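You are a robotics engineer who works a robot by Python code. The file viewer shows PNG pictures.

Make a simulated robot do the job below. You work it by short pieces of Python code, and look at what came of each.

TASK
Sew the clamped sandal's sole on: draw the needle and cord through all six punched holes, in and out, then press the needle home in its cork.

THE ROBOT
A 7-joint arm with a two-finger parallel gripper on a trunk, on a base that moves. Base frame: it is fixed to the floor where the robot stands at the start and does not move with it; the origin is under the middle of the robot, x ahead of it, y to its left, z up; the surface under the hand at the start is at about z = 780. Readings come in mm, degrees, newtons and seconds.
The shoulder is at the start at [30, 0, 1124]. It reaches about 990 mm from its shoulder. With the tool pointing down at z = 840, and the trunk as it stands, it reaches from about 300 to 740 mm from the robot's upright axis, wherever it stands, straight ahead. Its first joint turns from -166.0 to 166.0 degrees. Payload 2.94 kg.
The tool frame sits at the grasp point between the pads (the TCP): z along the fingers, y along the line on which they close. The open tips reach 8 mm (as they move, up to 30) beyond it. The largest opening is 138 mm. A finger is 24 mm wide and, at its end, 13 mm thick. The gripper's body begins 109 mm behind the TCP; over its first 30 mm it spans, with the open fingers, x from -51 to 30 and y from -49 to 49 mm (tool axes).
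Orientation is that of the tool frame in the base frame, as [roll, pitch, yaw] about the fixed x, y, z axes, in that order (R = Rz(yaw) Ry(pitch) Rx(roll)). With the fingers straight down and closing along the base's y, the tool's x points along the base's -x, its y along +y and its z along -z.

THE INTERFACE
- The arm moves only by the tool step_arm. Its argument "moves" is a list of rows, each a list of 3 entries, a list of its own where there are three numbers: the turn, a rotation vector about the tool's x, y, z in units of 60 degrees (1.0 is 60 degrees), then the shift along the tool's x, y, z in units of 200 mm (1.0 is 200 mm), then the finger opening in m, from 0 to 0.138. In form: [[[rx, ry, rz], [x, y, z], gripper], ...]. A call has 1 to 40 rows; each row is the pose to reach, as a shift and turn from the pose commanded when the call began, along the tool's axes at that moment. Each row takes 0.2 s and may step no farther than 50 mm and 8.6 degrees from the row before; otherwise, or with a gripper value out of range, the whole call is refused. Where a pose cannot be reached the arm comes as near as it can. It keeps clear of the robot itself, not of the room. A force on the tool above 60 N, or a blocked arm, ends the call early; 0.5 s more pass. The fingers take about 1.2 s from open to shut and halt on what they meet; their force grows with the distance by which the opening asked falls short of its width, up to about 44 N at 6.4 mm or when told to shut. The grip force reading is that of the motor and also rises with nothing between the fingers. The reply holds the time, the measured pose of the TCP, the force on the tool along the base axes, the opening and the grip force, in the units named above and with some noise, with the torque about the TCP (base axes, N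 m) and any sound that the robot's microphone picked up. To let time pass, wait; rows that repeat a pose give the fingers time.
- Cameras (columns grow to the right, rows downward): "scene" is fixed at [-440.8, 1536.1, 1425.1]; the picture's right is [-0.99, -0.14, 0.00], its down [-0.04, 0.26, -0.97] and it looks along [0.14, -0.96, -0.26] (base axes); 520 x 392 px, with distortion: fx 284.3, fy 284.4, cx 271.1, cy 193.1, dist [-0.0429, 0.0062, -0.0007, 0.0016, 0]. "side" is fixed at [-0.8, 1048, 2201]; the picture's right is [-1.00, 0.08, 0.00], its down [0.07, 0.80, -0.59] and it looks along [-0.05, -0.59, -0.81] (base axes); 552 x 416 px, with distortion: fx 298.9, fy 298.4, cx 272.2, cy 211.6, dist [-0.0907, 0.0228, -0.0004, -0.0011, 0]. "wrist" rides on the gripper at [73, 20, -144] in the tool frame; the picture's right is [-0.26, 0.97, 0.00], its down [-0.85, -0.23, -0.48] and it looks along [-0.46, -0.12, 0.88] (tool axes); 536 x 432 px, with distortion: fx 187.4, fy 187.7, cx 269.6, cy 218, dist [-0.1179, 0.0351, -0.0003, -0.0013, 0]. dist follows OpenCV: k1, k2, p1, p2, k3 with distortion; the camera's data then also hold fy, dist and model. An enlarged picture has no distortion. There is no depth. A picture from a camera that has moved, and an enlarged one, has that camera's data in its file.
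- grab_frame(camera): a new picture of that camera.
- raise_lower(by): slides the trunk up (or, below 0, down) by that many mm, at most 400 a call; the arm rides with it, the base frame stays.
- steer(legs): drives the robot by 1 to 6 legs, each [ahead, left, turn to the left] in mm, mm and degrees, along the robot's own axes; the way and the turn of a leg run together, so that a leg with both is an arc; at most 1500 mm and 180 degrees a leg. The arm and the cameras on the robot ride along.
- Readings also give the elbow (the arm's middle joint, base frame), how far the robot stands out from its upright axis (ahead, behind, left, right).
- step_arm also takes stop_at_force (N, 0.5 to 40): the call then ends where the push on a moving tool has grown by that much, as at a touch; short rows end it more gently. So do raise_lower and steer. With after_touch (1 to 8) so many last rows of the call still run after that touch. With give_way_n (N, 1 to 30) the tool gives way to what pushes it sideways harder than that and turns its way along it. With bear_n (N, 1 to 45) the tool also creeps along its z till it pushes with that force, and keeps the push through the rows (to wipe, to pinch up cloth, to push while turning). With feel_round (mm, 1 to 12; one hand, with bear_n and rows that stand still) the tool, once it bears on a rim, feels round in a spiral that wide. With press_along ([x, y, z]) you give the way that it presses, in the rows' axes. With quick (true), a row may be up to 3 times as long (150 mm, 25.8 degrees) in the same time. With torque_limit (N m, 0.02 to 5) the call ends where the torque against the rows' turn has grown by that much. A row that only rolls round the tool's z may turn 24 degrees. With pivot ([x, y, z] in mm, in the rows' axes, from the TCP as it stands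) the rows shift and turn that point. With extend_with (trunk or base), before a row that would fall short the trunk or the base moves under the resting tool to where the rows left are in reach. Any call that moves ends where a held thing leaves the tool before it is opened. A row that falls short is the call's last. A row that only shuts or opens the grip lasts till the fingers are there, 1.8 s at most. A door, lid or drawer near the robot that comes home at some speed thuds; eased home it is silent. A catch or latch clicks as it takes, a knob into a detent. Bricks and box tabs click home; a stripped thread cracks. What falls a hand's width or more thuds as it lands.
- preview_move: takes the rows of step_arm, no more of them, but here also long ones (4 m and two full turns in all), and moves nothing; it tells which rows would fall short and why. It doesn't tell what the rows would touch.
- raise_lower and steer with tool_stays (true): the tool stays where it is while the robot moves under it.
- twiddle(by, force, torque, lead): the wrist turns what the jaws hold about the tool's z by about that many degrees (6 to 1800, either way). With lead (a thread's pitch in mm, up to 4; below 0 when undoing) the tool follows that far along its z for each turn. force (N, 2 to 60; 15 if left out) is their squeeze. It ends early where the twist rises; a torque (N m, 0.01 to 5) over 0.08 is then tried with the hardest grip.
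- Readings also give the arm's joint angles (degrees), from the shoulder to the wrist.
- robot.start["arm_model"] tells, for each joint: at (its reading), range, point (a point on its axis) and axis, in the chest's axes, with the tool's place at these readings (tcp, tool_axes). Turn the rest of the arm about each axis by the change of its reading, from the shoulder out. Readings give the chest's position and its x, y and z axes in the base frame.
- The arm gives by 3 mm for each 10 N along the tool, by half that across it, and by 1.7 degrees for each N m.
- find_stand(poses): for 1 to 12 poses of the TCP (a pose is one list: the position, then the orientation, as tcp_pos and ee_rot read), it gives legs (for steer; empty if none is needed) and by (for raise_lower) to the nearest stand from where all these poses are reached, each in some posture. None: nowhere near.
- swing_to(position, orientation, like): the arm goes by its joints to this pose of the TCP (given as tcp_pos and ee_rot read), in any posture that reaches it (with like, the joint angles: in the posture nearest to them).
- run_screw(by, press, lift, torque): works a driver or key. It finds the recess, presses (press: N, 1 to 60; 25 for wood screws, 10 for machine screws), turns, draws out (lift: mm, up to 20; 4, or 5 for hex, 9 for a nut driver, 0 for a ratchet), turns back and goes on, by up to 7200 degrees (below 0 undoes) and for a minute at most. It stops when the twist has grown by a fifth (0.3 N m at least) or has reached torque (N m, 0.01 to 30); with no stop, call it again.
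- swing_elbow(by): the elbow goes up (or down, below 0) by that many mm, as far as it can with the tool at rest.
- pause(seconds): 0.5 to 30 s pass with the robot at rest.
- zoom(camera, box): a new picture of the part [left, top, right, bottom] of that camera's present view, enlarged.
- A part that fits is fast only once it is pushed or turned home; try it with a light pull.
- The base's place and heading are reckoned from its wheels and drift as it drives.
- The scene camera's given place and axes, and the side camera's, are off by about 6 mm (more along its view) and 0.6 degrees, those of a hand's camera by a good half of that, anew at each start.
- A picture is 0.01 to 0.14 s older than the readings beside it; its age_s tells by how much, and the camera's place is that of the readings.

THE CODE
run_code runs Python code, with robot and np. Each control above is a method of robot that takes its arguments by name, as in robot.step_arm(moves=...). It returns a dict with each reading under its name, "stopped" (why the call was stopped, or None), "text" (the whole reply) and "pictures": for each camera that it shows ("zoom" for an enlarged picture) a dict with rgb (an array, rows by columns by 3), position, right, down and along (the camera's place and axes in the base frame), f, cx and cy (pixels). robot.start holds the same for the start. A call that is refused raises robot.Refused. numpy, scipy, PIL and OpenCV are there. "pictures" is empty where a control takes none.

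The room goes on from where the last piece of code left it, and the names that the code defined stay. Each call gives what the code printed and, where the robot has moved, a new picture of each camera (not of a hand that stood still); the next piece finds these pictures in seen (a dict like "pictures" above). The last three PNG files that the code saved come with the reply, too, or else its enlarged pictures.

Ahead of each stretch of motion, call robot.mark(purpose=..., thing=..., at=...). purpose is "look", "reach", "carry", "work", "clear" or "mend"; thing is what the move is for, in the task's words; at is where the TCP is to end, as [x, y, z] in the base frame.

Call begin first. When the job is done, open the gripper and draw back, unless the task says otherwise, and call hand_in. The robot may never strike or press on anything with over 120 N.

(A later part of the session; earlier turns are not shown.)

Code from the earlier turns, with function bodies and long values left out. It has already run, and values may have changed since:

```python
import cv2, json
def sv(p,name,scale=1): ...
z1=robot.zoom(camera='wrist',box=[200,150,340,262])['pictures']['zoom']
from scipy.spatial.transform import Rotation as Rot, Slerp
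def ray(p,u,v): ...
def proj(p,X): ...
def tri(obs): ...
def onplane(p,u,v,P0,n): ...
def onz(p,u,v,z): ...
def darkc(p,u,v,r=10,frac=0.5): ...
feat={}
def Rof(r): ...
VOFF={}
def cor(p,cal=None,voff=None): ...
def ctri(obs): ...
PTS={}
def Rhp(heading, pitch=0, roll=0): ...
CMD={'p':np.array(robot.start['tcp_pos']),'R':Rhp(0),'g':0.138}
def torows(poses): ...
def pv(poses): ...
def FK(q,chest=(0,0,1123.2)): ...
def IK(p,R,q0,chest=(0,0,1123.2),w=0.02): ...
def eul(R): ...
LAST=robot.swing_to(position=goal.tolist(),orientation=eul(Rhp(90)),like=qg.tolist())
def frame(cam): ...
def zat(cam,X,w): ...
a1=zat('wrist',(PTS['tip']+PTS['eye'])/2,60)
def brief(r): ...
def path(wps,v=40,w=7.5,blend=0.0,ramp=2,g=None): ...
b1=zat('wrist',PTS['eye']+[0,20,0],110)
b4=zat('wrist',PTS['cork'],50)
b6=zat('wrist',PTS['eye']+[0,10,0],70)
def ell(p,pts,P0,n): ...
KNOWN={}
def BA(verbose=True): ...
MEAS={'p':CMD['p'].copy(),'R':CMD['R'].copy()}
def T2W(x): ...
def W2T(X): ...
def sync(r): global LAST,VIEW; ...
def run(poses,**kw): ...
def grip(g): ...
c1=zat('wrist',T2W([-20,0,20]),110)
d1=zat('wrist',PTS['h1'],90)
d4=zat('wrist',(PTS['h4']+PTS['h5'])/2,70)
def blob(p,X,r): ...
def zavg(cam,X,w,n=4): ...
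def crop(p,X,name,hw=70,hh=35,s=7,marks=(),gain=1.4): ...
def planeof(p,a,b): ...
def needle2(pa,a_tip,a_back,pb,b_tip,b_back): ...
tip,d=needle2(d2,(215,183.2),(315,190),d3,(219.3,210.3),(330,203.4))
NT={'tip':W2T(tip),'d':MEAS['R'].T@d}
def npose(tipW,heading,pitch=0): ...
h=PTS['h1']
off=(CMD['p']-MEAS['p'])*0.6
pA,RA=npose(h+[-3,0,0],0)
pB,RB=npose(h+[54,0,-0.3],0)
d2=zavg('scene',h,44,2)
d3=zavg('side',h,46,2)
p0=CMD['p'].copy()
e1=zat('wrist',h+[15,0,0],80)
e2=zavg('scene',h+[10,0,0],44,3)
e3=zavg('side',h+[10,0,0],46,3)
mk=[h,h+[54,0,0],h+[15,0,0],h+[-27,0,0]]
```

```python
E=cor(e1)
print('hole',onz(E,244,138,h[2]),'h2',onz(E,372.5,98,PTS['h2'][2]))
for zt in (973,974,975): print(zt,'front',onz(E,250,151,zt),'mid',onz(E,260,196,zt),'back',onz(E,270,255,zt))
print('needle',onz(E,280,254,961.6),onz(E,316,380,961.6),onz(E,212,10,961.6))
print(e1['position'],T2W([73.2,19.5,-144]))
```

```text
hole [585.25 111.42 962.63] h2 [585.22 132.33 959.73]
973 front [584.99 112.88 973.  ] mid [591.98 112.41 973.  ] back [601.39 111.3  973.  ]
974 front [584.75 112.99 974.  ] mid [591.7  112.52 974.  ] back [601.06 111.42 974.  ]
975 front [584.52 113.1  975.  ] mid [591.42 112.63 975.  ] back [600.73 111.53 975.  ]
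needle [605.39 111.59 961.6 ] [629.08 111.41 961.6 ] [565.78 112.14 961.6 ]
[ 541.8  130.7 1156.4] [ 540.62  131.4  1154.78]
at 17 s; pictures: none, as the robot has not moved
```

```python
import time
W0=robot.start['pictures']['wrist']
def Mof(p): return np.c_[p['right'],p['down'],p['along']]
R00=Rof(robot.start);CT=R00.T@(W0['position']-robot.start['tcp_pos']);CR=R00.T@Mof(W0)
np.set_printoptions(precision=4);print(CT,CR);np.set_printoptions(precision=2)
# nominal mount: picture's right has no z part, camera lies in the plane of its view
az=np.arctan2(-CR[0,0],CR[1,0]);tl=np.arccos(CR[2,2]);print(np.degrees([az,tl]))
rt=np.array([-np.sin(az),np.cos(az),0]);al=np.array([-np.sin(tl)*np.cos(az),-np.sin(tl)*np.sin(az),np.cos(tl)]);CR=np.c_[rt,np.cross(al,rt),al]
def toolof(p):
    U,_,Vt=np.linalg.svd(Mof(p)@CR.T);R=U@Vt;return p['position']-R@CT,R
for nm,p in dict(z1=z1,a1=a1,b1=b1,b4=b4,b6=b6,c1=c1,d1=d1,d4=d4,e1=e1,now=frame('wrist')).items():
    a,B=toolof(p);print(nm,a,np.array(eul(B)))
e1=zat('wrist',h+[0,0,0],80)
print(proj(cor(e1),h),proj(cor(e1),PTS['h2']))
```

```text
[  73.4514   19.1487 -144.0057] [[-0.2609 -0.8486 -0.4603]
 [ 0.9654 -0.2309 -0.1214]
 [-0.0032 -0.4761  0.8794]]
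[15.12 28.43]
z1 [ 370.52  175.56 1220.2 ] [ 179.92   -0.05 -180.  ]
a1 [444.88 126.46 999.31] [179.9   -0.04 -89.99]
b1 [442.54 127.39 859.69] [179.85  -0.05 -89.51]
b4 [442.54 127.39 859.69] [179.85  -0.05 -89.51]
b6 [442.54 127.39 859.69] [179.85  -0.05 -89.51]
c1 [444.16 127.14 817.94] [179.9    0.06 -89.58]
d1 [499.   112.51 983.01] [179.78   0.07 179.93]
d4 [499.   112.51 983.01] [179.78   0.07 179.93]
e1 [ 614.4   111.64 1011.95] [179.87  -0.31 179.82]
now [ 614.4   111.64 1011.95] [179.87  -0.31 179.82]
[269.9  224.11] [398.06 185.37]
at 17 s; pictures: 106_zoom.png
```

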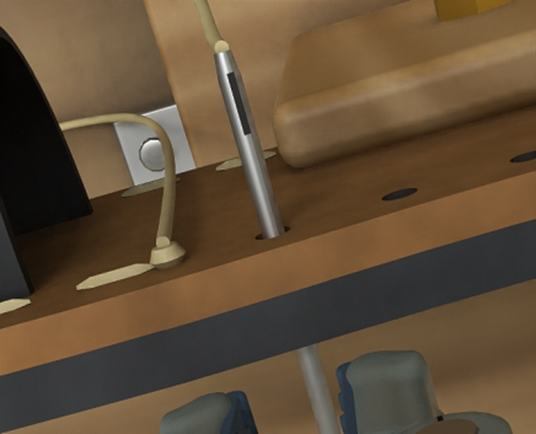

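```python
print('seen',toolof(seen['wrist'])[0], 'LAST', toolof(LAST['pictures']['wrist'])[0] if 'wrist' in LAST['pictures'] else LAST['pictures'].keys())
rr=robot.grab_frame(camera='wrist');print({k:v for k,v in rr.items() if k!='pictures'})
e4=zat('wrist',PTS['cork'],50);e5=zat('wrist',(PTS['h4']+PTS['h5'])/2,70)
uv=blob(e4,PTS['cork'],24);feat['cork'].append((e4,*uv));print(uv,proj(cor(e4),PTS['cork']))
feat['h1'].append((e1,272,233));feat['h2'].append((e1,*blob(e1,PTS['h2'],24)))
for k in ('h3','h4','h5','h6'):
    uv=blob(e5,PTS[k],24);print(k,uv,proj(cor(e5),PTS[k]))
print({k:[p.get('view') for p,u,v in feat[k] if p['cam']=='wrist'] for k in feat})
```

```text
seen [ 614.4   111.64 1011.95] LAST dict_keys([])
{'stopped': None, 'text': 'taken', 'taken': ''}
(np.float64(268.88356424841794), np.float64(210.71026909933937)) [268.97 206.35]
h3 (np.float64(46.362097387775805), np.float64(299.01236368247527)) [ 44.28 290.15]
h4 (np.float64(188.78921537159698), np.float64(258.61415190686)) [186.81 249.56]
h5 (np.float64(335.3851764287313), np.float64(217.38954339131084)) [332.95 208.94]
h6 (np.float64(485.89671472465136), np.float64(175.4383017124686)) [483.02 167.17]
{'h1': [0, 1, 8], 'h2': [0, 1, 2, 8], 'h3': [0, 2, 6], 'h4': [0, 6], 'h5': [0, 6], 'h6': [0, 6], 'knot': [0, 1], 'tip': [0, 1], 'eye': [0, 1, 2], 'cork': [0, 1, 2, 6, 8], 'scrA': [0], 'scrB': [0], 'b1': [0, 1], 'b2': [0, 1], 'b3': [0, 1, 2], 'b4': [0, 1, 2], 'fA': [2], 'fB': [2, 2]}
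at 17 s; pictures: 109_zoom.png, 111_zoom.png
```

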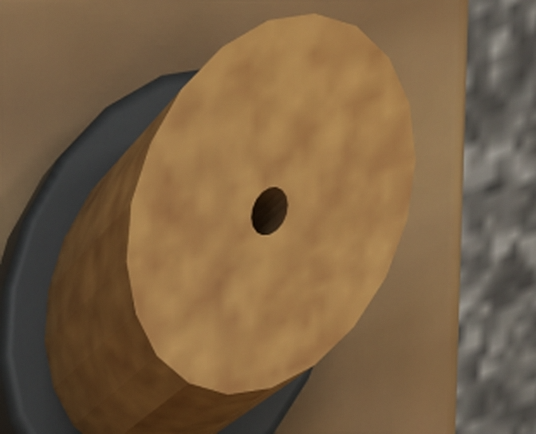

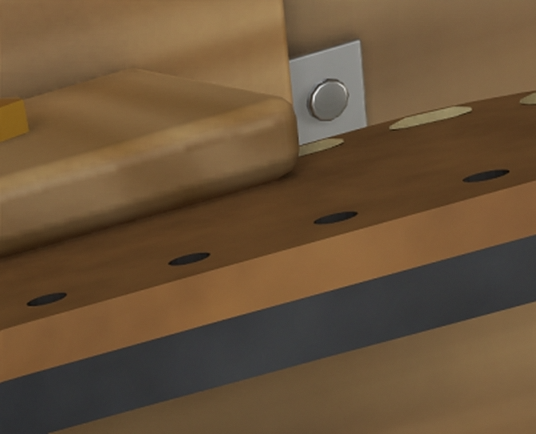

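```python
def greyblob(p,X,r):
    u,v=proj(cor(p),X);g=np.asarray(p['rgb'],float);m=((g[:,:,0]-g[:,:,2])<28).astype(np.uint8)
    n,lab,st,ce=cv2.connectedComponentsWithStats(m)
    c=[(np.linalg.norm(ce[i]-[u,v]),i) for i in range(1,n) if 60<st[i,4]<6000]
    dd,i=min(c);return tuple(ce[i]) if dd<r else None
feat['h2'][-1]=(e1,*greyblob(e1,PTS['h2'],20))
for k in ('h3','h4','h5','h6'): feat[k].append((e5,*greyblob(e5,PTS[k],20)))
RD={0:([370.4,175.1,1220.2],[-179.9,-0.1,-180]),1:([445.3,126.7,999.7],[179.9,-0.1,-90]),2:([443.6,126.7,858.4],[-180,0,-89.5]),6:([497.5,112.1,983.8],[179.8,0,180]),8:([613,112.4,1010.3],[179.7,-0.3,179.8])}
allw={id(p):p for k in feat for p,u,v in feat[k] if p['cam']=='wrist'}
for p in allw.values(): p.setdefault('pos0',np.array(p['position']))
print('reading poses')
for p in allw.values():
    p['position']=p['pos0'];a,B=toolof(p);p['position']=np.array(RD[p['view']][0])+B@CT
BA('hc');print(VOFF)
print('picture poses')
for p in allw.values(): p['position']=p['pos0']
K0=dict(KNOWN)
for k in KNOWN: KNOWN[k]=(*toolof(b6),*KNOWN[k][2:])
BA('hc');print(VOFF)
```

```text
reading poses
h1 [584.26 113.39 962.33] +- [0.27 0.31 1.25] res [0.82 0.09 0.58 0.35 0.38]
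h2 [584.21 134.23 959.45] +- [0.26 0.31 1.23] res [0.34 0.15 0.16 0.37 0.09 0.19]
h3 [584.12 154.98 957.92] +- [0.28 0.31 1.23] res [0.21 0.04 0.29 0.18 0.7  0.28]
h4 [584.06 175.75 957.15] +- [0.3  0.32 1.23] res [0.3  0.03 0.13 0.35 0.19]
h5 [583.99 196.54 956.69] +- [0.33 0.32 1.22] res [0.3  0.18 0.1  0.25 0.13]
h6 [583.91 217.34 956.37] +- [0.35 0.33 1.22] res [0.31 0.24 0.26 0.33 0.24]
cork [472.5  293.27 819.11] +- [0.45 0.36 1.21] res [0.2  0.31 0.37 0.24 0.11 0.5  0.31]
cost 22.95709886326421 {'wrist': array([ 3.7 , -0.46, -0.35, -0.05, -0.22, -0.42]), 'scene': array([ 3.38,  1.23,  1.81, -0.2 ,  0.1 , -0.52]), 'side': array([-1.28, -0.97,  3.24, -0.1 ,  0.05, -0.34])} sd wrist [0.4  0.6  1.12 0.04 0.08 0.11]
{0: array([-0.04,  0.06, -0.07, -0.02, -0.05, -0.02]), 1: array([ 0.06, -0.  ,  0.07,  0.03,  0.04, -0.03]), 2: array([-0.07,  0.05, -0.13, -0.04, -0.01,  0.01]), 6: array([ 0.31, -0.29,  0.38,  0.01,  0.01, -0.04]), 8: array([-0.2 ,  0.13, -0.18,  0.02,  0.01,  0.07])}
picture poses
h1 [584.35 111.61 963.54] +- [0.3  0.35 1.34] res [0.48 0.44 0.52 0.59 0.16]
h2 [584.36 132.53 960.74] +- [0.31 0.34 1.32] res [0.45 0.24 0.22 0.62 0.32 0.23]
h3 [584.39 153.34 959.26] +- [0.33 0.35 1.32] res [0.4  0.11 0.32 0.42 0.53 0.16]
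h4 [584.39 174.22 958.52] +- [0.35 0.35 1.32] res [0.27 0.21 0.11 0.03 0.16]
h5 [584.37 195.06 958.16] +- [0.37 0.36 1.31] res [0.27 0.18 0.19 0.07 0.14]
h6 [584.35 215.89 957.95] +- [0.4  0.36 1.31] res [0.28 0.39 0.35 0.1  0.32]
cork [473.38 292.54 821.2 ] +- [0.52 0.38 1.3 ] res [0.22 0.14 0.44 0.15 0.37 0.38 0.34]
cost 36.4700345951821 {'wrist': array([ 1.62, -0.98, -1.63, -0.16, -0.1 , -0.1 ]), 'scene': array([-2.6 , -1.57,  3.  , -0.31,  0.28, -0.39]), 'side': array([-2.73, -1.28,  2.69, -0.15,  0.1 , -0.08])} sd wrist [0.46 0.65 1.2  0.05 0.09 0.11]
{0: array([-0.09,  0.13, -0.11, -0.07, -0.11, -0.01]), 1: array([ 0.11,  0.18, -0.01, -0.06,  0.07, -0.05]), 2: array([ 0.06, -0.  ,  0.31,  0.02, -0.  ,  0.06]), 6: array([-0.02, -0.  , -0.24,  0.05,  0.04, -0.05]), 8: array([-0.05, -0.44,  0.07,  0.04, -0.02,  0.04])}
at 17 s; pictures: none, as the robot has not moved
```

```python
for p in allw.values():
    p['position']=p['pos0'];a,B=toolof(p);p['position']=0.6*(np.array(RD[p['view']][0])+B@CT)+0.4*p['pos0']
for k in KNOWN: KNOWN[k]=(*toolof(b6),*KNOWN[k][2:])
BA('hc');print(VOFF)
h=PTS['h1']
def rel(p,u,v,z):
    q=cor(p,voff={});a,B=toolof(p);return B.T@(onz(q,u,v,z)-a)
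print('needle in tool',rel(e1,309,350,h[2]-1),rel(e1,328,425,h[2]-1),'back face',rel(e1,298,348,h[2]+11))
robot.mark(purpose='reach',thing='needle point behind hole 1',at=[616.5,111.7,981.5])
r=run(path([([616.8,111.7,1005],Rhp(0)),([616.8,111.7,981.5],Rhp(0))],v=8,ramp=1),stop_at_force=6)
def look(X,n=2,wz=True,marks=()):
    global SC,SD,WR
    SC=zavg('scene',X,44,n);SD=zavg('side',X,46,n)
    crop(SC,X,'m1.png',hw=125,hh=45,s=4,marks=marks);crop(SD,X,'m2.png',hw=125,hh=45,s=4,marks=marks)
    if wz:
        WR=zat('wrist',T2W([5,0,19]),90);sv(WR,'m3.png');print('picture pose',toolof(WR)[0])
look(h+[15,0,0])
```

```text
h1 [584.25 112.72 962.76] +- [0.27 0.31 1.27] res [0.68 0.22 0.56 0.42 0.2 ]
h2 [584.22 133.59 959.94] +- [0.26 0.3  1.26] res [0.39 0.14 0.19 0.39 0.07 0.06]
h3 [584.17 154.36 958.42] +- [0.28 0.31 1.25] res [0.31 0.06 0.31 0.07 0.34 0.24]
h4 [584.14 175.18 957.66] +- [0.31 0.31 1.25] res [0.31 0.09 0.11 0.21 0.15]
h5 [584.08 195.99 957.23] +- [0.33 0.32 1.25] res [0.3  0.15 0.14 0.19 0.06]
h6 [584.02 216.8  956.96] +- [0.36 0.33 1.25] res [0.3  0.27 0.31 0.19 0.12]
cork [472.74 292.98 819.91] +- [0.46 0.36 1.23] res [0.24 0.2  0.39 0.2  0.14 0.13 0.3 ]
cost 20.123376918101478 {'wrist': array([ 2.96, -0.71, -0.85, -0.09, -0.18, -0.3 ]), 'scene': array([ 1.08,  0.04,  2.21, -0.24,  0.17, -0.49]), 'side': array([-1.9 , -1.04,  2.96, -0.11,  0.08, -0.25])} sd wrist [0.4  0.61 1.14 0.04 0.08 0.11]
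{0: array([-0.07,  0.1 , -0.1 , -0.04, -0.07, -0.02]), 1: array([ 0.09,  0.09,  0.03, -0.01,  0.06, -0.04]), 2: array([ 0.  ,  0.04,  0.05, -0.02, -0.  ,  0.04]), 6: array([ 0.14, -0.16,  0.09,  0.03,  0.02, -0.04]), 8: array([-0.15, -0.07, -0.08,  0.04, -0.01,  0.06])}
needle in tool [ 8.32  0.94 49.25] [-5.47  0.54 49.17] back face [13.11  0.69 37.27]
t 19.0 pos [616.9, 112.3, 981.1] rot [179.6, -0.2, 179.8] F [0.1, 0.0, 0.0] T [0.01, -0.01, 0.01] w 13.9 gf 0.1 stop: None 
  q [-22.8, 43.3, -20.4, 73.1, 15.3, 66.4, 1.6] chest [-0.4, 1.1, 1123.7] [("joints allow a turn about the tool's z of", [190.0, -210.0])]
  meas-cmd [ 0.1  0.6 -0.4] [ 0.4  0.2 -0.2]
picture pose [615.79 111.94 981.  ]
at 19 s; pictures: scene, wrist, side, m1.png, m2.png, m3.png
```

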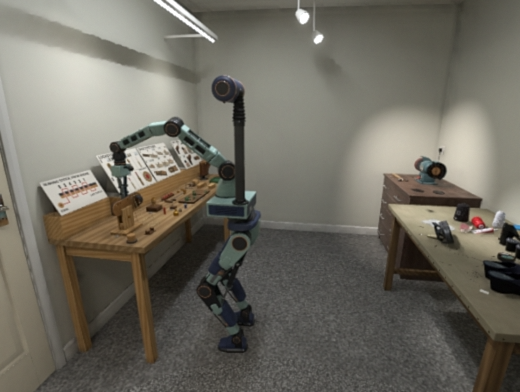

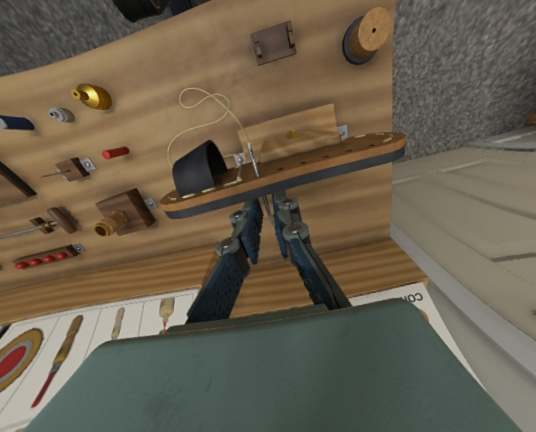

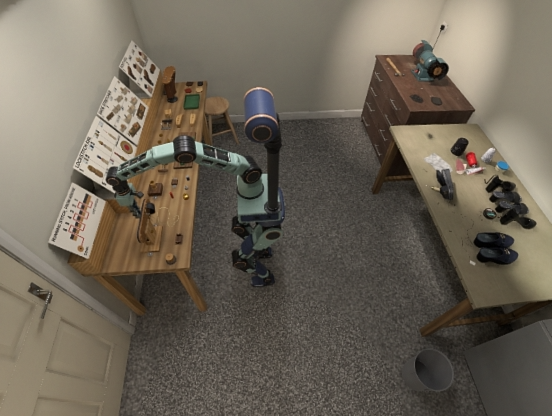

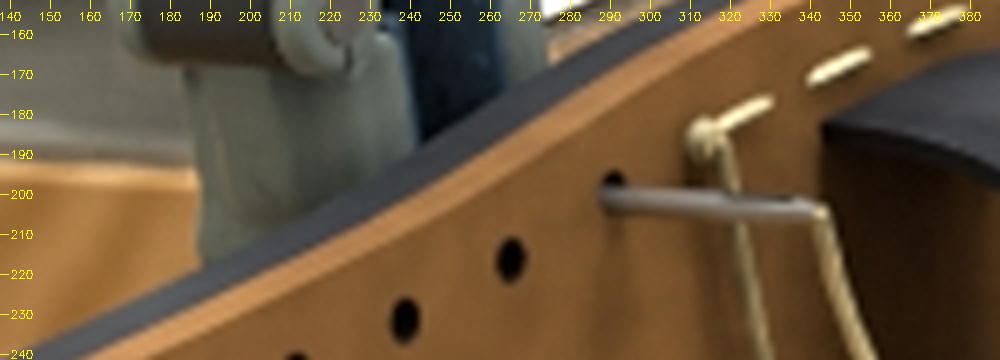

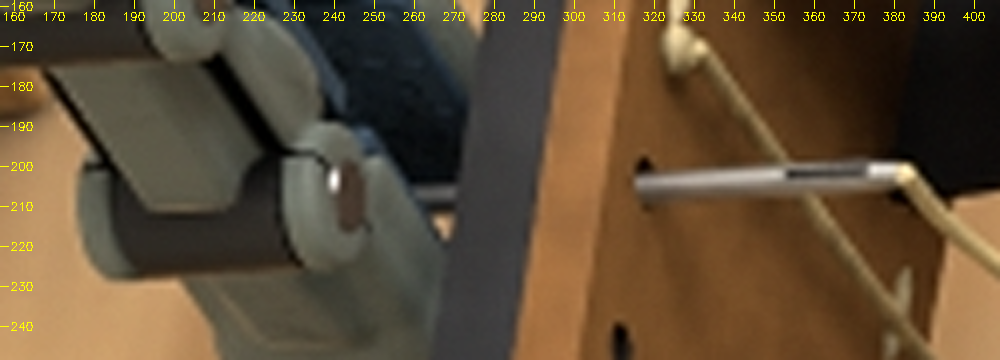

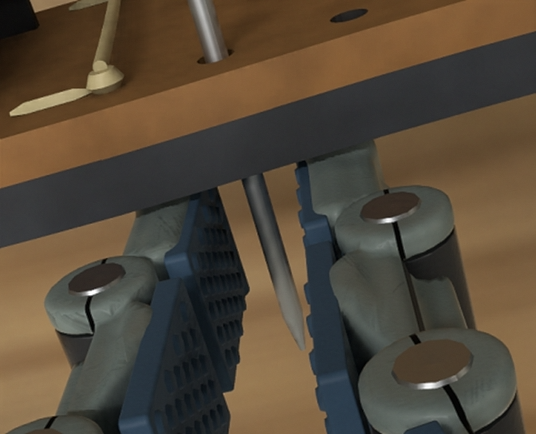

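```python
print('tip in tool',rel(WR,303,350,h[2]-1),'back face',rel(WR,243,178,h[2]+11),'hole',rel(WR,215,57,h[2]))
robot.mark(purpose='work',thing='draw needle through hole 1',at=[648.3,111.7,981.5])
p0=CMD['p'].copy()
r=grip(0.0)
r=run(path([(p0+[31.5,0,0.3],Rhp(0))],v=8,ramp=1),stop_at_force=10)
look(h+[35,0,0])
```

```text
tip in tool [-21.74  -0.52  19.17] back face [16.18 -0.05  7.29] hole [31.82 -0.39 18.34]
t 19.8 pos [616.8, 112.2, 980.9] rot [179.6, -0.2, 179.8] F [0.1, -1.0, 0.4] T [-0.02, -0.01, 0.02] w 2.7 gf 40.4 stop: None 
  q [-22.8, 43.3, -20.4, 73.1, 15.3, 66.3, 1.6] chest [-0.4, 1.1, 1123.6] [('mean force', [0.12, 0.24, 0.05]), ("joints allow a turn about the tool's z of", [190.0, -210.0])]
  meas-cmd [ 0.   0.5 -0.6] [ 0.4  0.2 -0.2]
t 21.6 pos [648.1, 110.7, 982.9] rot [179.6, -0.2, 179.7] F [0.3, 0.0, 1.0] T [-0.04, 0.0, 0.0] w 2.7 gf 40.6 stop: None 
  q [-20.3, 48.9, -19.7, 62.6, 15.8, 71.1, 2.0] chest [-0.5, 1.1, 1123.7] [("joints allow a turn about the tool's z of", [190.0, -200.0])]
  meas-cmd [-0.2 -1.   1.1] [ 0.4  0.2 -0.3]
picture pose [648.54 110.62 982.13]
at 22 s; pictures: scene, wrist, side, m1.png, m2.png, m3.png
```

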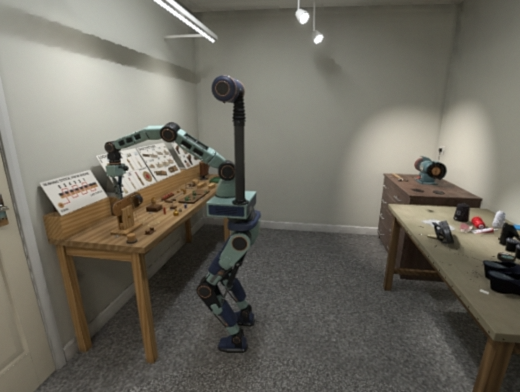

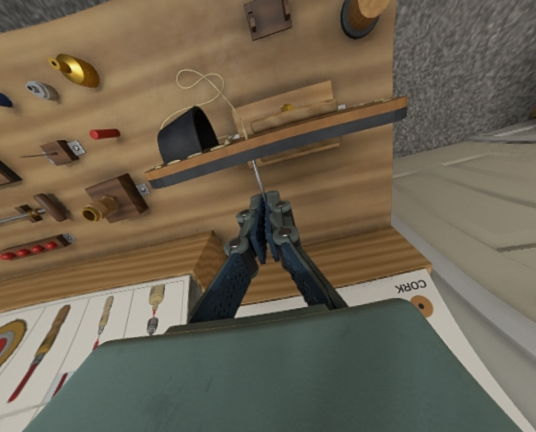

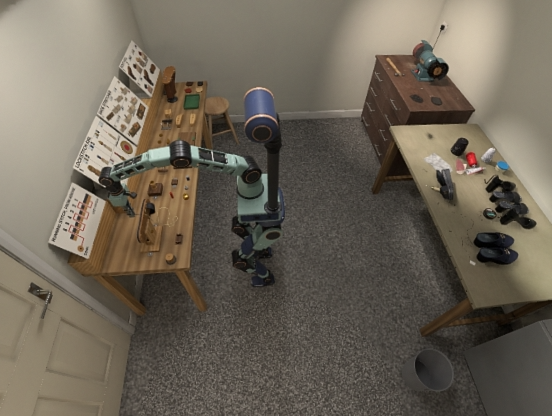

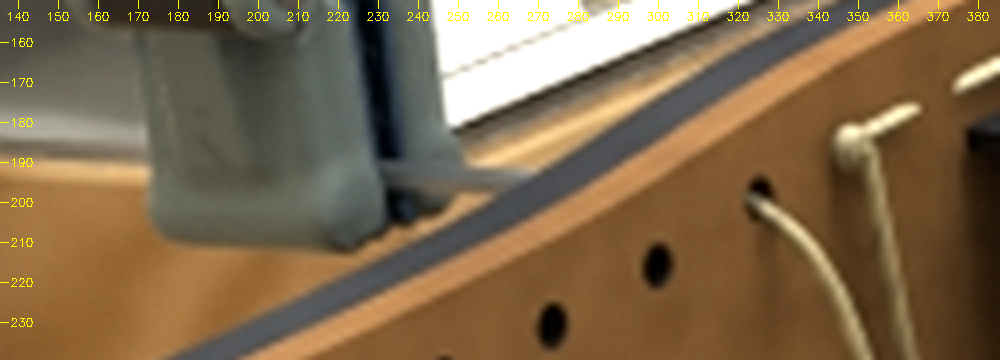

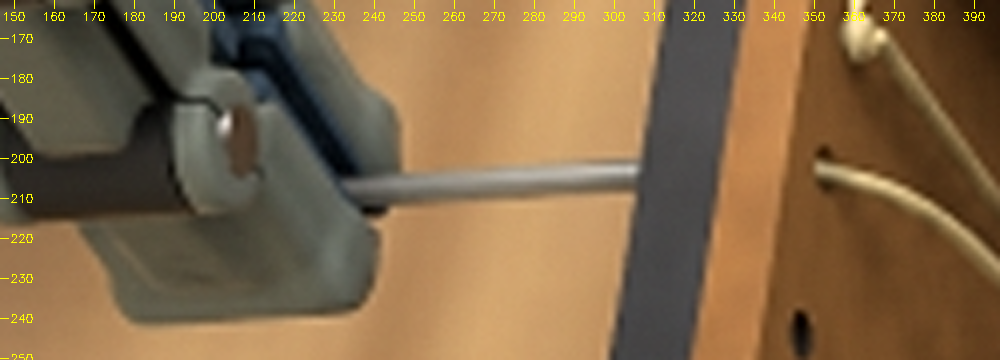

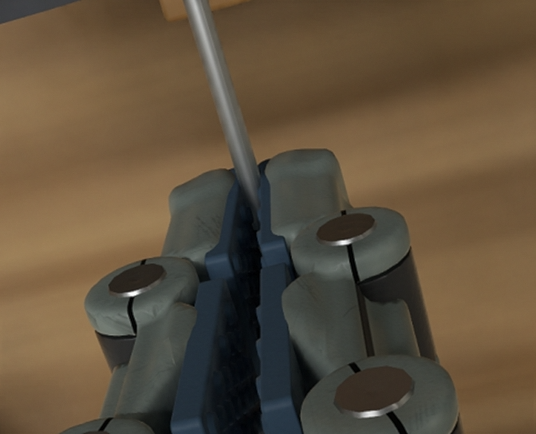

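```python
robot.mark(purpose='reach',thing='needle near its eye',at=[615,111.7,980])
r=grip(0.013)
look(h+[35,0,0])
```

```text
t 22.4 pos [648.3, 110.9, 982.8] rot [179.7, -0.2, 179.8] F [-1.2, -0.5, -0.1] T [0.0, -0.01, 0.0] w 13.0 gf 0.1 stop: None 
  q [-20.3, 48.9, -19.7, 62.6, 15.8, 71.1, 2.0] chest [-0.4, 1.1, 1123.6] [('mean force', [-0.06, -0.1, 0.1]), ("joints allow a turn about the tool's z of", [190.0, -200.0])]
  meas-cmd [ 0.  -0.8  1. ] [ 0.3  0.2 -0.2]
picture pose [648.54 110.62 982.12]
at 23 s; pictures: scene, wrist, side, m1.png, m2.png, m3.png
```

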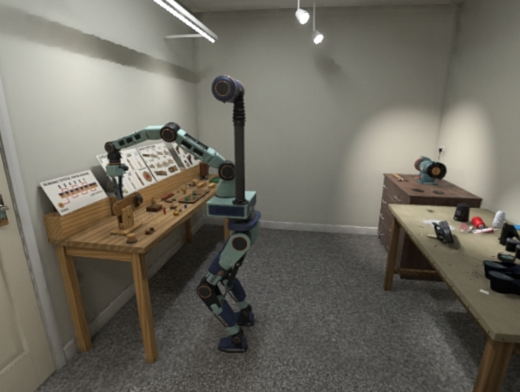

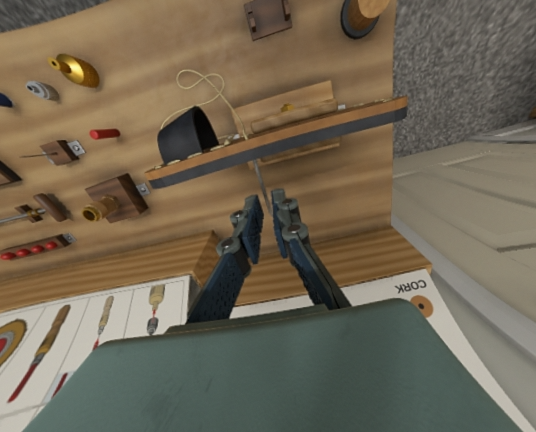

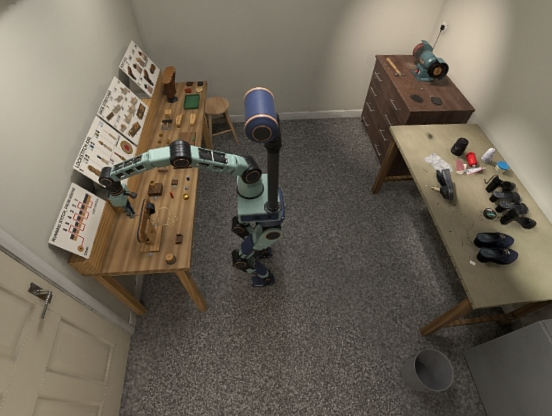

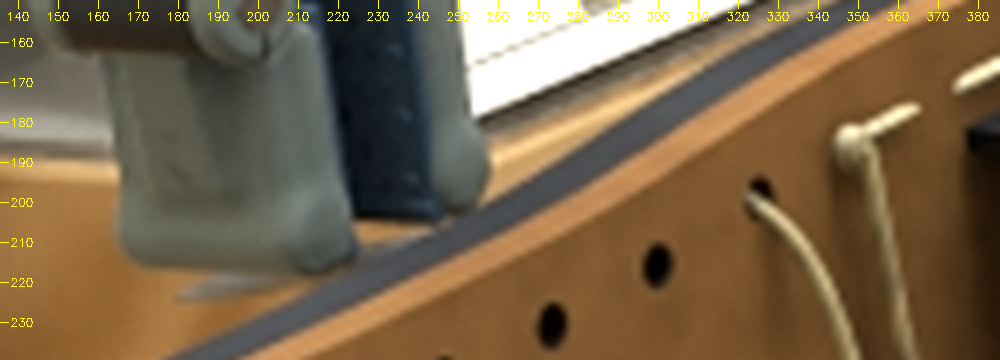

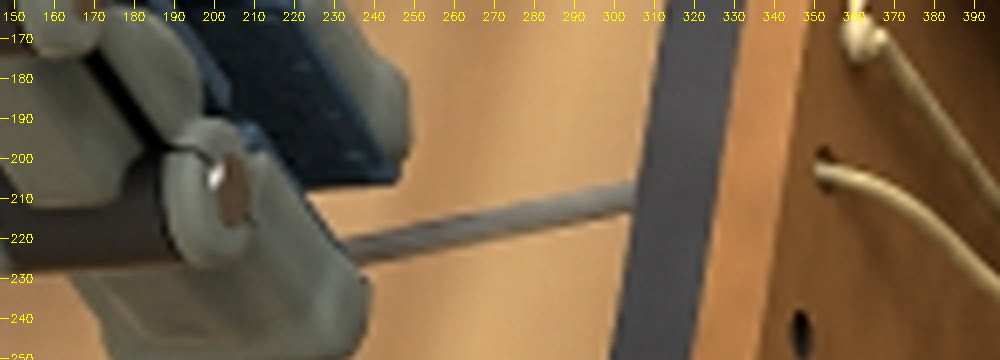

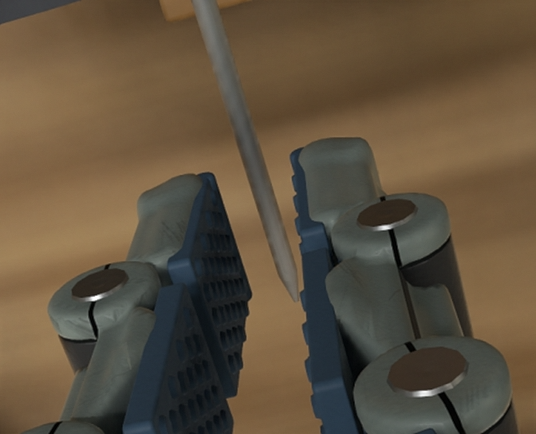

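```python
look(h+[35,0,0])
tip,d=needle2(SC,(180,223.5),(240,209.5),WR,(297,302),(206,3))
oa,na=planeof(SD,(240,223),(303,210));ob,nb=planeof(WR,(297,302),(206,3));dd=np.cross(na,nb);dd/=np.linalg.norm(dd);print(dd,np.degrees(np.arcsin(dd[2])),onplane(cor(SD),303,210,ob,nb))
f1=zat('wrist',h+[16,0,0],120)
crop(f1,h+[16,0,0],'m2.png',hw=250,hh=120,s=2,marks=[h+[16,0,11],h+[16,0,0],PTS['h2']+[16,0,0],PTS['h3']+[16,0,0]])
```

```text
picture pose [648.54 110.62 982.12]
tip [669.09 109.5  944.78] res [0.07 0.07] heading -1.845799269061002 pitch -15.10639647704111 back pt [633.86 110.6  954.33]
  in tool: tip [-20.93  -1.53  37.94] back [14.34 -0.5  28.52]
[ 0.97 -0.03 -0.25] -14.745949221341712 [608.46 110.84 956.69]
at 23 s; pictures: m1.png, m3.png, m2.png
```

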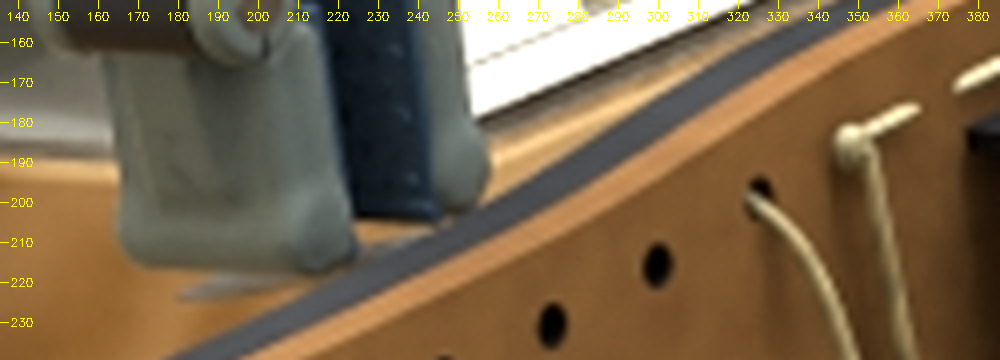

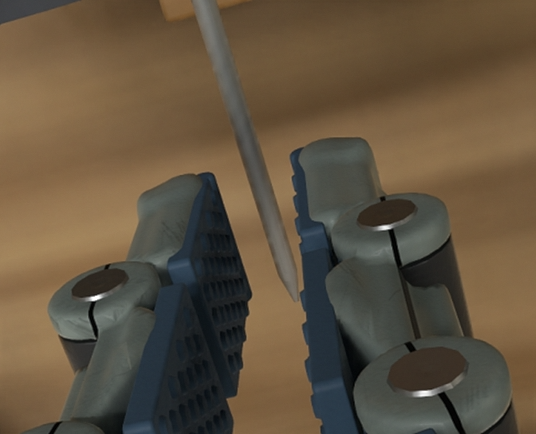

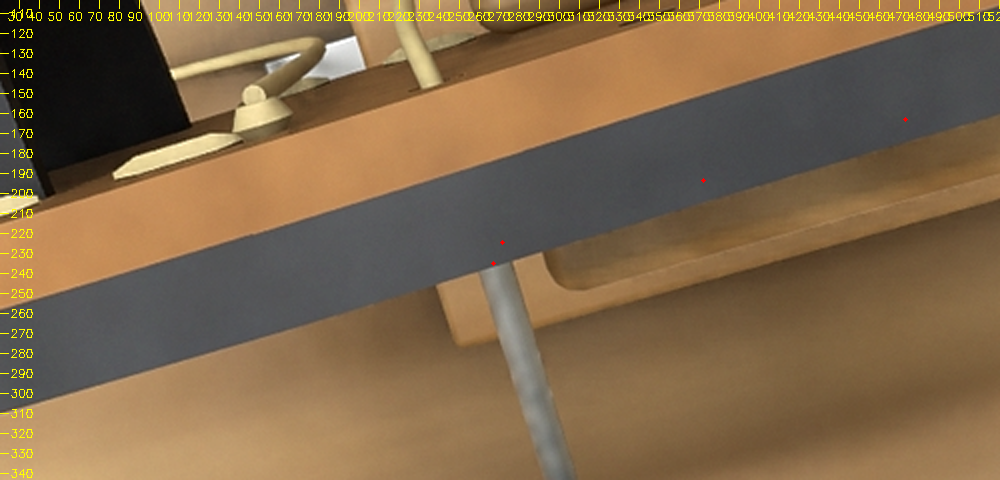

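```python
ZN=19.0
def gpose(G,heading,pitch=0):
    R=Rhp(heading,pitch);return np.array(G,float)-R@[0,0,ZN],R
pG,RG=gpose([616.3,111.7,957.6],-0.5,-14)
robot.mark(purpose='reach',thing='needle near its eye',at=pG.tolist())
r=run(path([(pG,RG)],v=6,w=4,ramp=1),stop_at_force=5)
look(h+[35,0,0])
print('back face',rel(WR,*proj(cor(WR),h+[16,0,11]),h[2]+11),proj(cor(WR),h+[16,0,11]))
```

```text
t 24.6 pos [621.7, 112.3, 975.9] rot [-179.9, -13.7, 179.5] F [-0.5, -0.1, 0.3] T [0.03, -0.01, 0.03] w 13.0 gf 0.0 stop: None 
  q [-16.9, 57.2, -17.9, 48.5, 16.3, 89.9, 3.6] chest [-0.4, 1.0, 1123.7] [("joints allow a turn about the tool's z of", [180.0, -190.0])]
  meas-cmd [ 0.8   0.64 -0.14] [-0.1  -0.3   0.02]
picture pose [622.5  111.23 975.36]
back face [21.22  1.24  6.84] [241.76 157.7 ]
at 25 s; pictures: scene, wrist, side, m1.png, m2.png, m3.png
```

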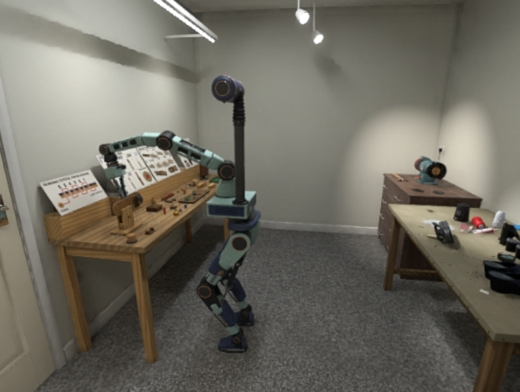

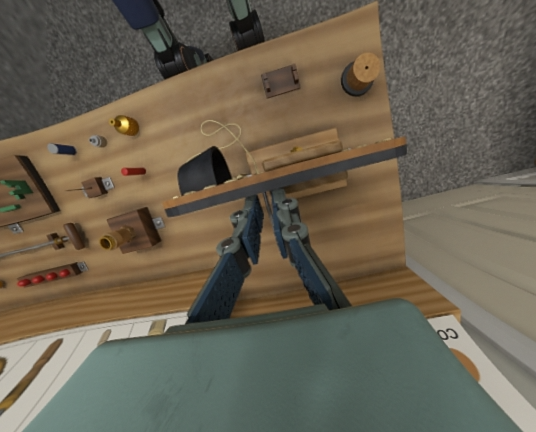

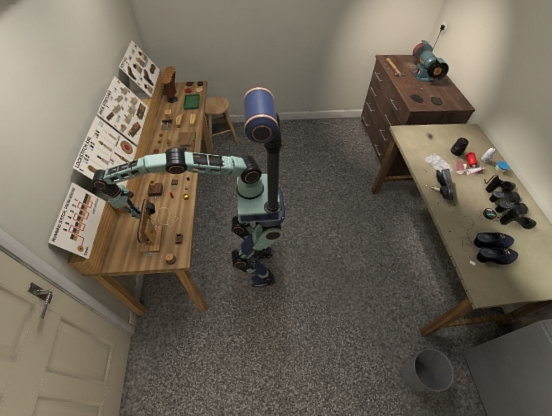

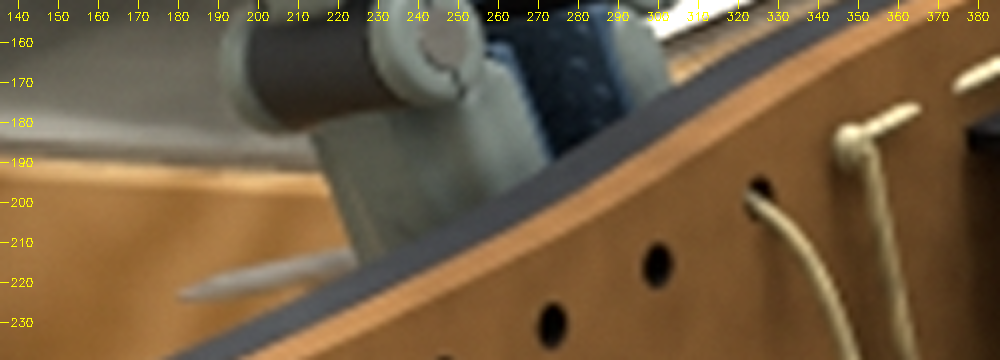

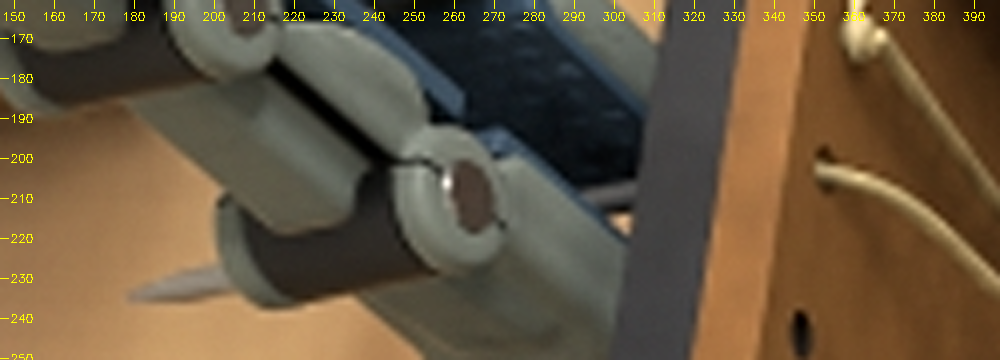

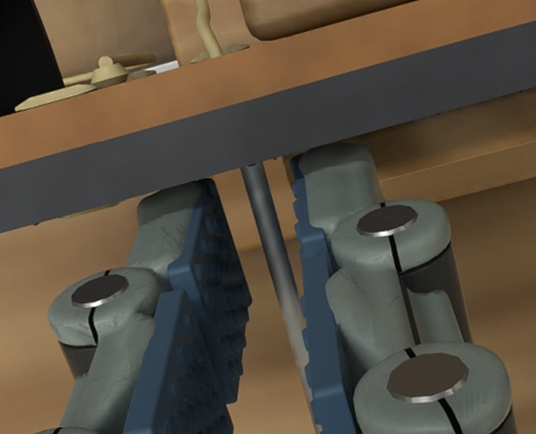

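```python
from scipy.interpolate import PchipInterpolator
tipW=ctri([(SC,180,223.5),(SD,178,235)]);print(tipW,W2T(tipW[0]))
EYE=np.array([27.5,0,19.])
def epose(E,heading,pitch):
    R=Rhp(heading,pitch);return np.array(E,float)-R@EYE,R
def far_draw(h):
    ex=h+[16,0,0]
    S=[15,60,150,300,480,700,880]
    dx=PchipInterpolator(S,[15,50,90,110,105,80,60]);dy=PchipInterpolator(S,[0,0,-3,-12,-30,-65,-100]);pt=PchipInterpolator(S,[0,14,36,62,88,113,130])
    def f(s):
        x,y=float(dx(s)),float(dy(s));return epose(ex+[x,y,np.sqrt(max(0,s*s-x*x-y*y))],0,float(pt(s)))
    return f
fd=far_draw(h);q=np.array(LAST['joint angles'])
for s in (15,60,150,300,480,600,700,800,880):
    q,e=IK(*fd(s),q);print(s,fd(s)[0],q,round(e,2))
r=pv([fd(s) for s in (15,60,150,300,480,600,700,800,880)])
```

```text
(array([667.04, 112.3 , 945.73]), array([0.04, 0.04])) [-51.19   0.42  18.58]
15 [642.75 112.72 981.76] [-20.8   47.63 -19.53  64.64  15.23  70.09   2.06] 0.01
60 [ 672.34  112.72 1021.02] [-24.02  39.89 -21.43  73.66  13.95  55.1    2.25] 0.0
150 [ 701.33  109.72 1114.26] [-30.71  27.4  -25.94  86.48   9.42  33.06   4.83] 0.01
300 [ 706.39  100.72 1274.81] [-50.83  14.72 -45.37  95.58  -3.18  12.65  15.29] 0.02
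480 [ 687.23   82.72 1458.32] [-90.25  13.1  -89.87  96.55  -1.06  -4.54  14.15] 0.02
600 [ 668.89   65.04 1576.4 ] [ -97.43   12.33 -100.26   90.75   -1.88  -11.19   14.34] 0.01
700 [ 652.02   47.72 1673.02] [-92.12  10.38 -97.11  82.03  -2.48 -14.26  13.86] 0.0
800 [ 638.22   29.04 1768.2 ] [-67.48  11.71 -78.72  68.12 -10.98 -15.02  26.22] 0.02
880 [ 628.02   12.72 1843.86] [-41.91  16.35 -62.1   50.79 -22.   -12.96  44.86] 0.03
every row is in reach
at 25 s; pictures: scene, wrist, side
```

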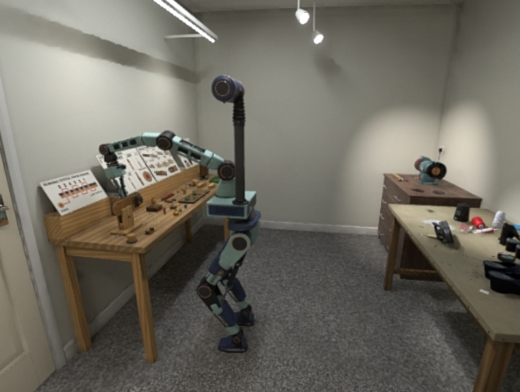

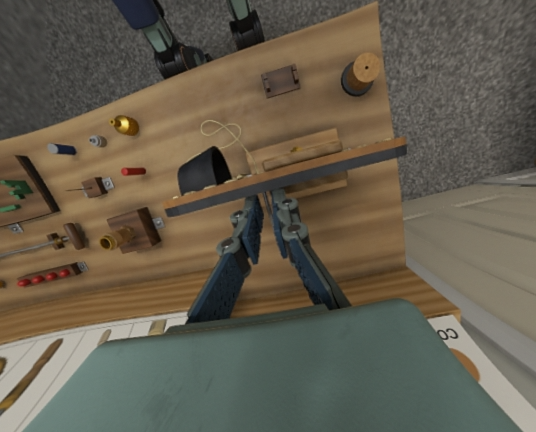

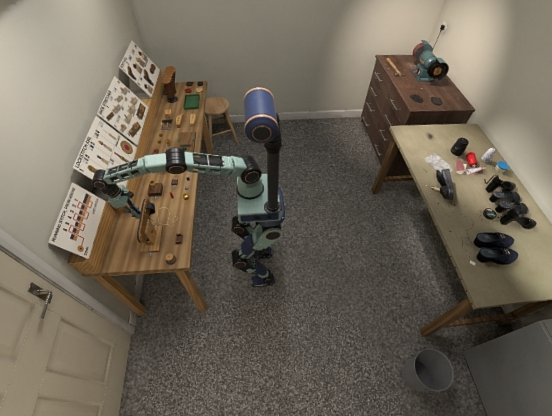

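```python
def far_draw(h):
    ex=h+[16,0,0]
    S=[15,60,150,300,480,700,880]
    dx=PchipInterpolator(S,[15,50,88,105,100,75,50]);dy=PchipInterpolator(S,[0,0,-3,-12,-30,-65,-100]);pt=PchipInterpolator(S,[0,12,28,48,66,86,102])
    def f(s):
        x,y=float(dx(s)),float(dy(s));return epose(ex+[x,y,np.sqrt(max(0,s*s-x*x-y*y))],0,float(pt(s)))
    return f
fd=far_draw(h);q=np.array(LAST['joint angles'])
for s in (15,60,150,300,380,480,600,700,800,880):
    q0=q.copy();q0[2]=-15;q0[0]=-20
    q,e=IK(*fd(s),q0,chest=(0,0,1123.5 if s<400 else 1223.5));print(s,fd(s)[0],q,round(e,2))
```

```text
15 [642.75 112.72 981.76] [-20.45  47.56 -18.85  64.66  14.7   69.98   2.35] 0.01
60 [ 673.2   112.72 1020.23] [-21.68  41.17 -18.5   70.54  12.06  58.28   3.48] 0.0
150 [ 703.62  109.72 1113.89] [-23.81  31.33 -19.19  75.68   7.3   46.78   5.98] 0.0
300 [ 709.54  100.72 1276.68] [-26.81  17.48 -19.76  78.83  -3.18  37.28  12.14] 0.01
380 [ 703.39   93.78 1361.25] [-24.47  12.21 -15.75  76.75  -9.71  36.08  15.65] 0.0
480 [ 694.08   82.72 1464.12] [-26.86   6.33 -17.26  90.   -24.09  20.15  28.48] 0.01
600 [ 676.35   65.04 1585.35] [-22.36   1.09 -12.94  84.11 -27.47  20.1   28.4 ] 0.0
700 [ 658.22   47.72 1684.45] [-21.64  -0.8  -13.76  76.49 -23.77  19.87  22.85] 0.0
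800 [ 640.62   29.04 1781.75] [-19.72   0.27 -14.93  65.47 -14.17  19.89  13.01] 0.01
880 [ 625.95   12.72 1858.58] [-14.95   3.73 -14.39  52.93  -2.12  21.48   2.75] 0.01
at 25 s; pictures: none, as the robot has not moved
```

```python
def far_draw(h):
    ex=h+[16,0,0]
    S=[15,60,150,300,480,700,880]
    dx=PchipInterpolator(S,[15,50,95,135,155,140,100]);dy=PchipInterpolator(S,[0,0,-3,-12,-28,-55,-85]);pt=PchipInterpolator(S,[0,12,29,50,69,89,104])
    def f(s):
        x,y=float(dx(s)),float(dy(s));return epose(ex+[x,y,np.sqrt(max(0,s*s-x*x-y*y))],0,float(pt(s)))
    return f
fd=far_draw(h);q=np.array(LAST['joint angles']);ok=True
for s in (15,60,150,300,380,480,600,700,800,880):
    q0=q.copy();q0[2]=-15;q0[0]=-20
    q,e=IK(*fd(s),q0,chest=(0,0,1123.5 if s<400 else 1223.5));print(s,fd(s)[0],q,round(e,2));ok&=(e<1 and q[3]>20)
assert ok
robot.mark(purpose='work',thing='draw cord through hole 1',at=fd(380)[0].tolist())
r=grip(0.0)
assert 2<r['grip_width']<4
wp=[(*gpose([622.5,111.9,962.5],0,0),6),(*fd(15),14)]+[(*fd(s),25 if s<100 else 35) for s in (35,60,100,150,220,300,380)]
rows=path(wp,blend=0.4,ramp=1);print(len(rows))
r=run(rows)
def wide(X=(560,130,900),w=90):
    global WS,WD
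    WS=zat('scene',np.array(X,float),w);WD=zat('side',np.array(X,float),w);sv(WS,'m1.png',1.5);sv(WD,'m2.png',1.5)
wide();WR=zat('wrist',T2W([20,0,19]),90);sv(WR,'m3.png')
```

```text
15 [642.75 112.72 981.76] [-20.45  47.56 -18.85  64.66  14.7   69.98   2.35] 0.01
60 [ 673.2   112.72 1020.23] [-21.68  41.17 -18.5   70.54  12.06  58.28   3.48] 0.0
150 [ 710.1   109.72 1108.76] [-23.76  31.99 -19.26  75.89   7.53  44.96   5.86] 0.0
300 [ 738.38  100.72 1263.68] [-26.01  21.53 -20.54  76.63  -0.73  33.58  10.63] 0.0
380 [ 745.41   94.31 1345.94] [-23.89  18.14 -17.66  73.21  -6.21  31.2   13.6 ] 0.0
480 [ 747.37   84.72 1448.67] [-29.91  15.02 -24.54  84.65 -14.77  13.65  22.34] 0.01
600 [ 735.85   71.06 1572.64] [-26.19  10.34 -20.49  78.18 -23.45  13.4   27.47] 0.01
700 [ 721.74   57.72 1674.24] [-19.37   8.88 -14.    69.59 -23.12  14.11  24.74] 0.0
800 [ 699.61   42.02 1775.06] [-13.8    9.49 -10.04  57.95 -15.08  15.85  15.66] 0.01
880 [ 675.17   27.72 1855.01] [-10.54  12.14  -9.54  44.67  -4.98  19.47   6.34] 0.01
t 25.3 pos [619.6, 112.1, 974.9] rot [180.0, -13.7, 179.4] F [-0.2, 2.0, -0.2] T [0.04, -0.03, -0.08] w 2.6 gf 40.4 stop: None 
  q [-16.9, 57.2, -17.9, 48.6, 16.4, 89.8, 3.6] chest [-0.4, 1.3, 1123.6] [('mean force', [0.13, 1.09, 0.22]), ("joints allow a turn about the tool's z of", [180.0, -190.0])]
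  meas-cmd [-1.3   0.44 -1.14] [-0.  -0.3 -0.1]
16
t 29.0 pos [744.7, 94.8, 1345.4] rot [-179.9, 59.0, -179.7] F [0.1, -0.8, -0.4] T [0.01, 0.0, 0.0] w 2.6 gf 40.3 stop: None 
  q [-33.1, 19.3, -30.8, 73.7, 3.7, 30.7, 6.9] chest [-0.4, 1.1, 1123.5] [("joints allow a turn about the tool's z of", [200.0, -200.0])]
  meas-cmd [-0.71  0.49 -0.54] [-0.05 -0.03  0.21]
at 30 s; pictures: scene, wrist, side, m1.png, m2.png, m3.png
```

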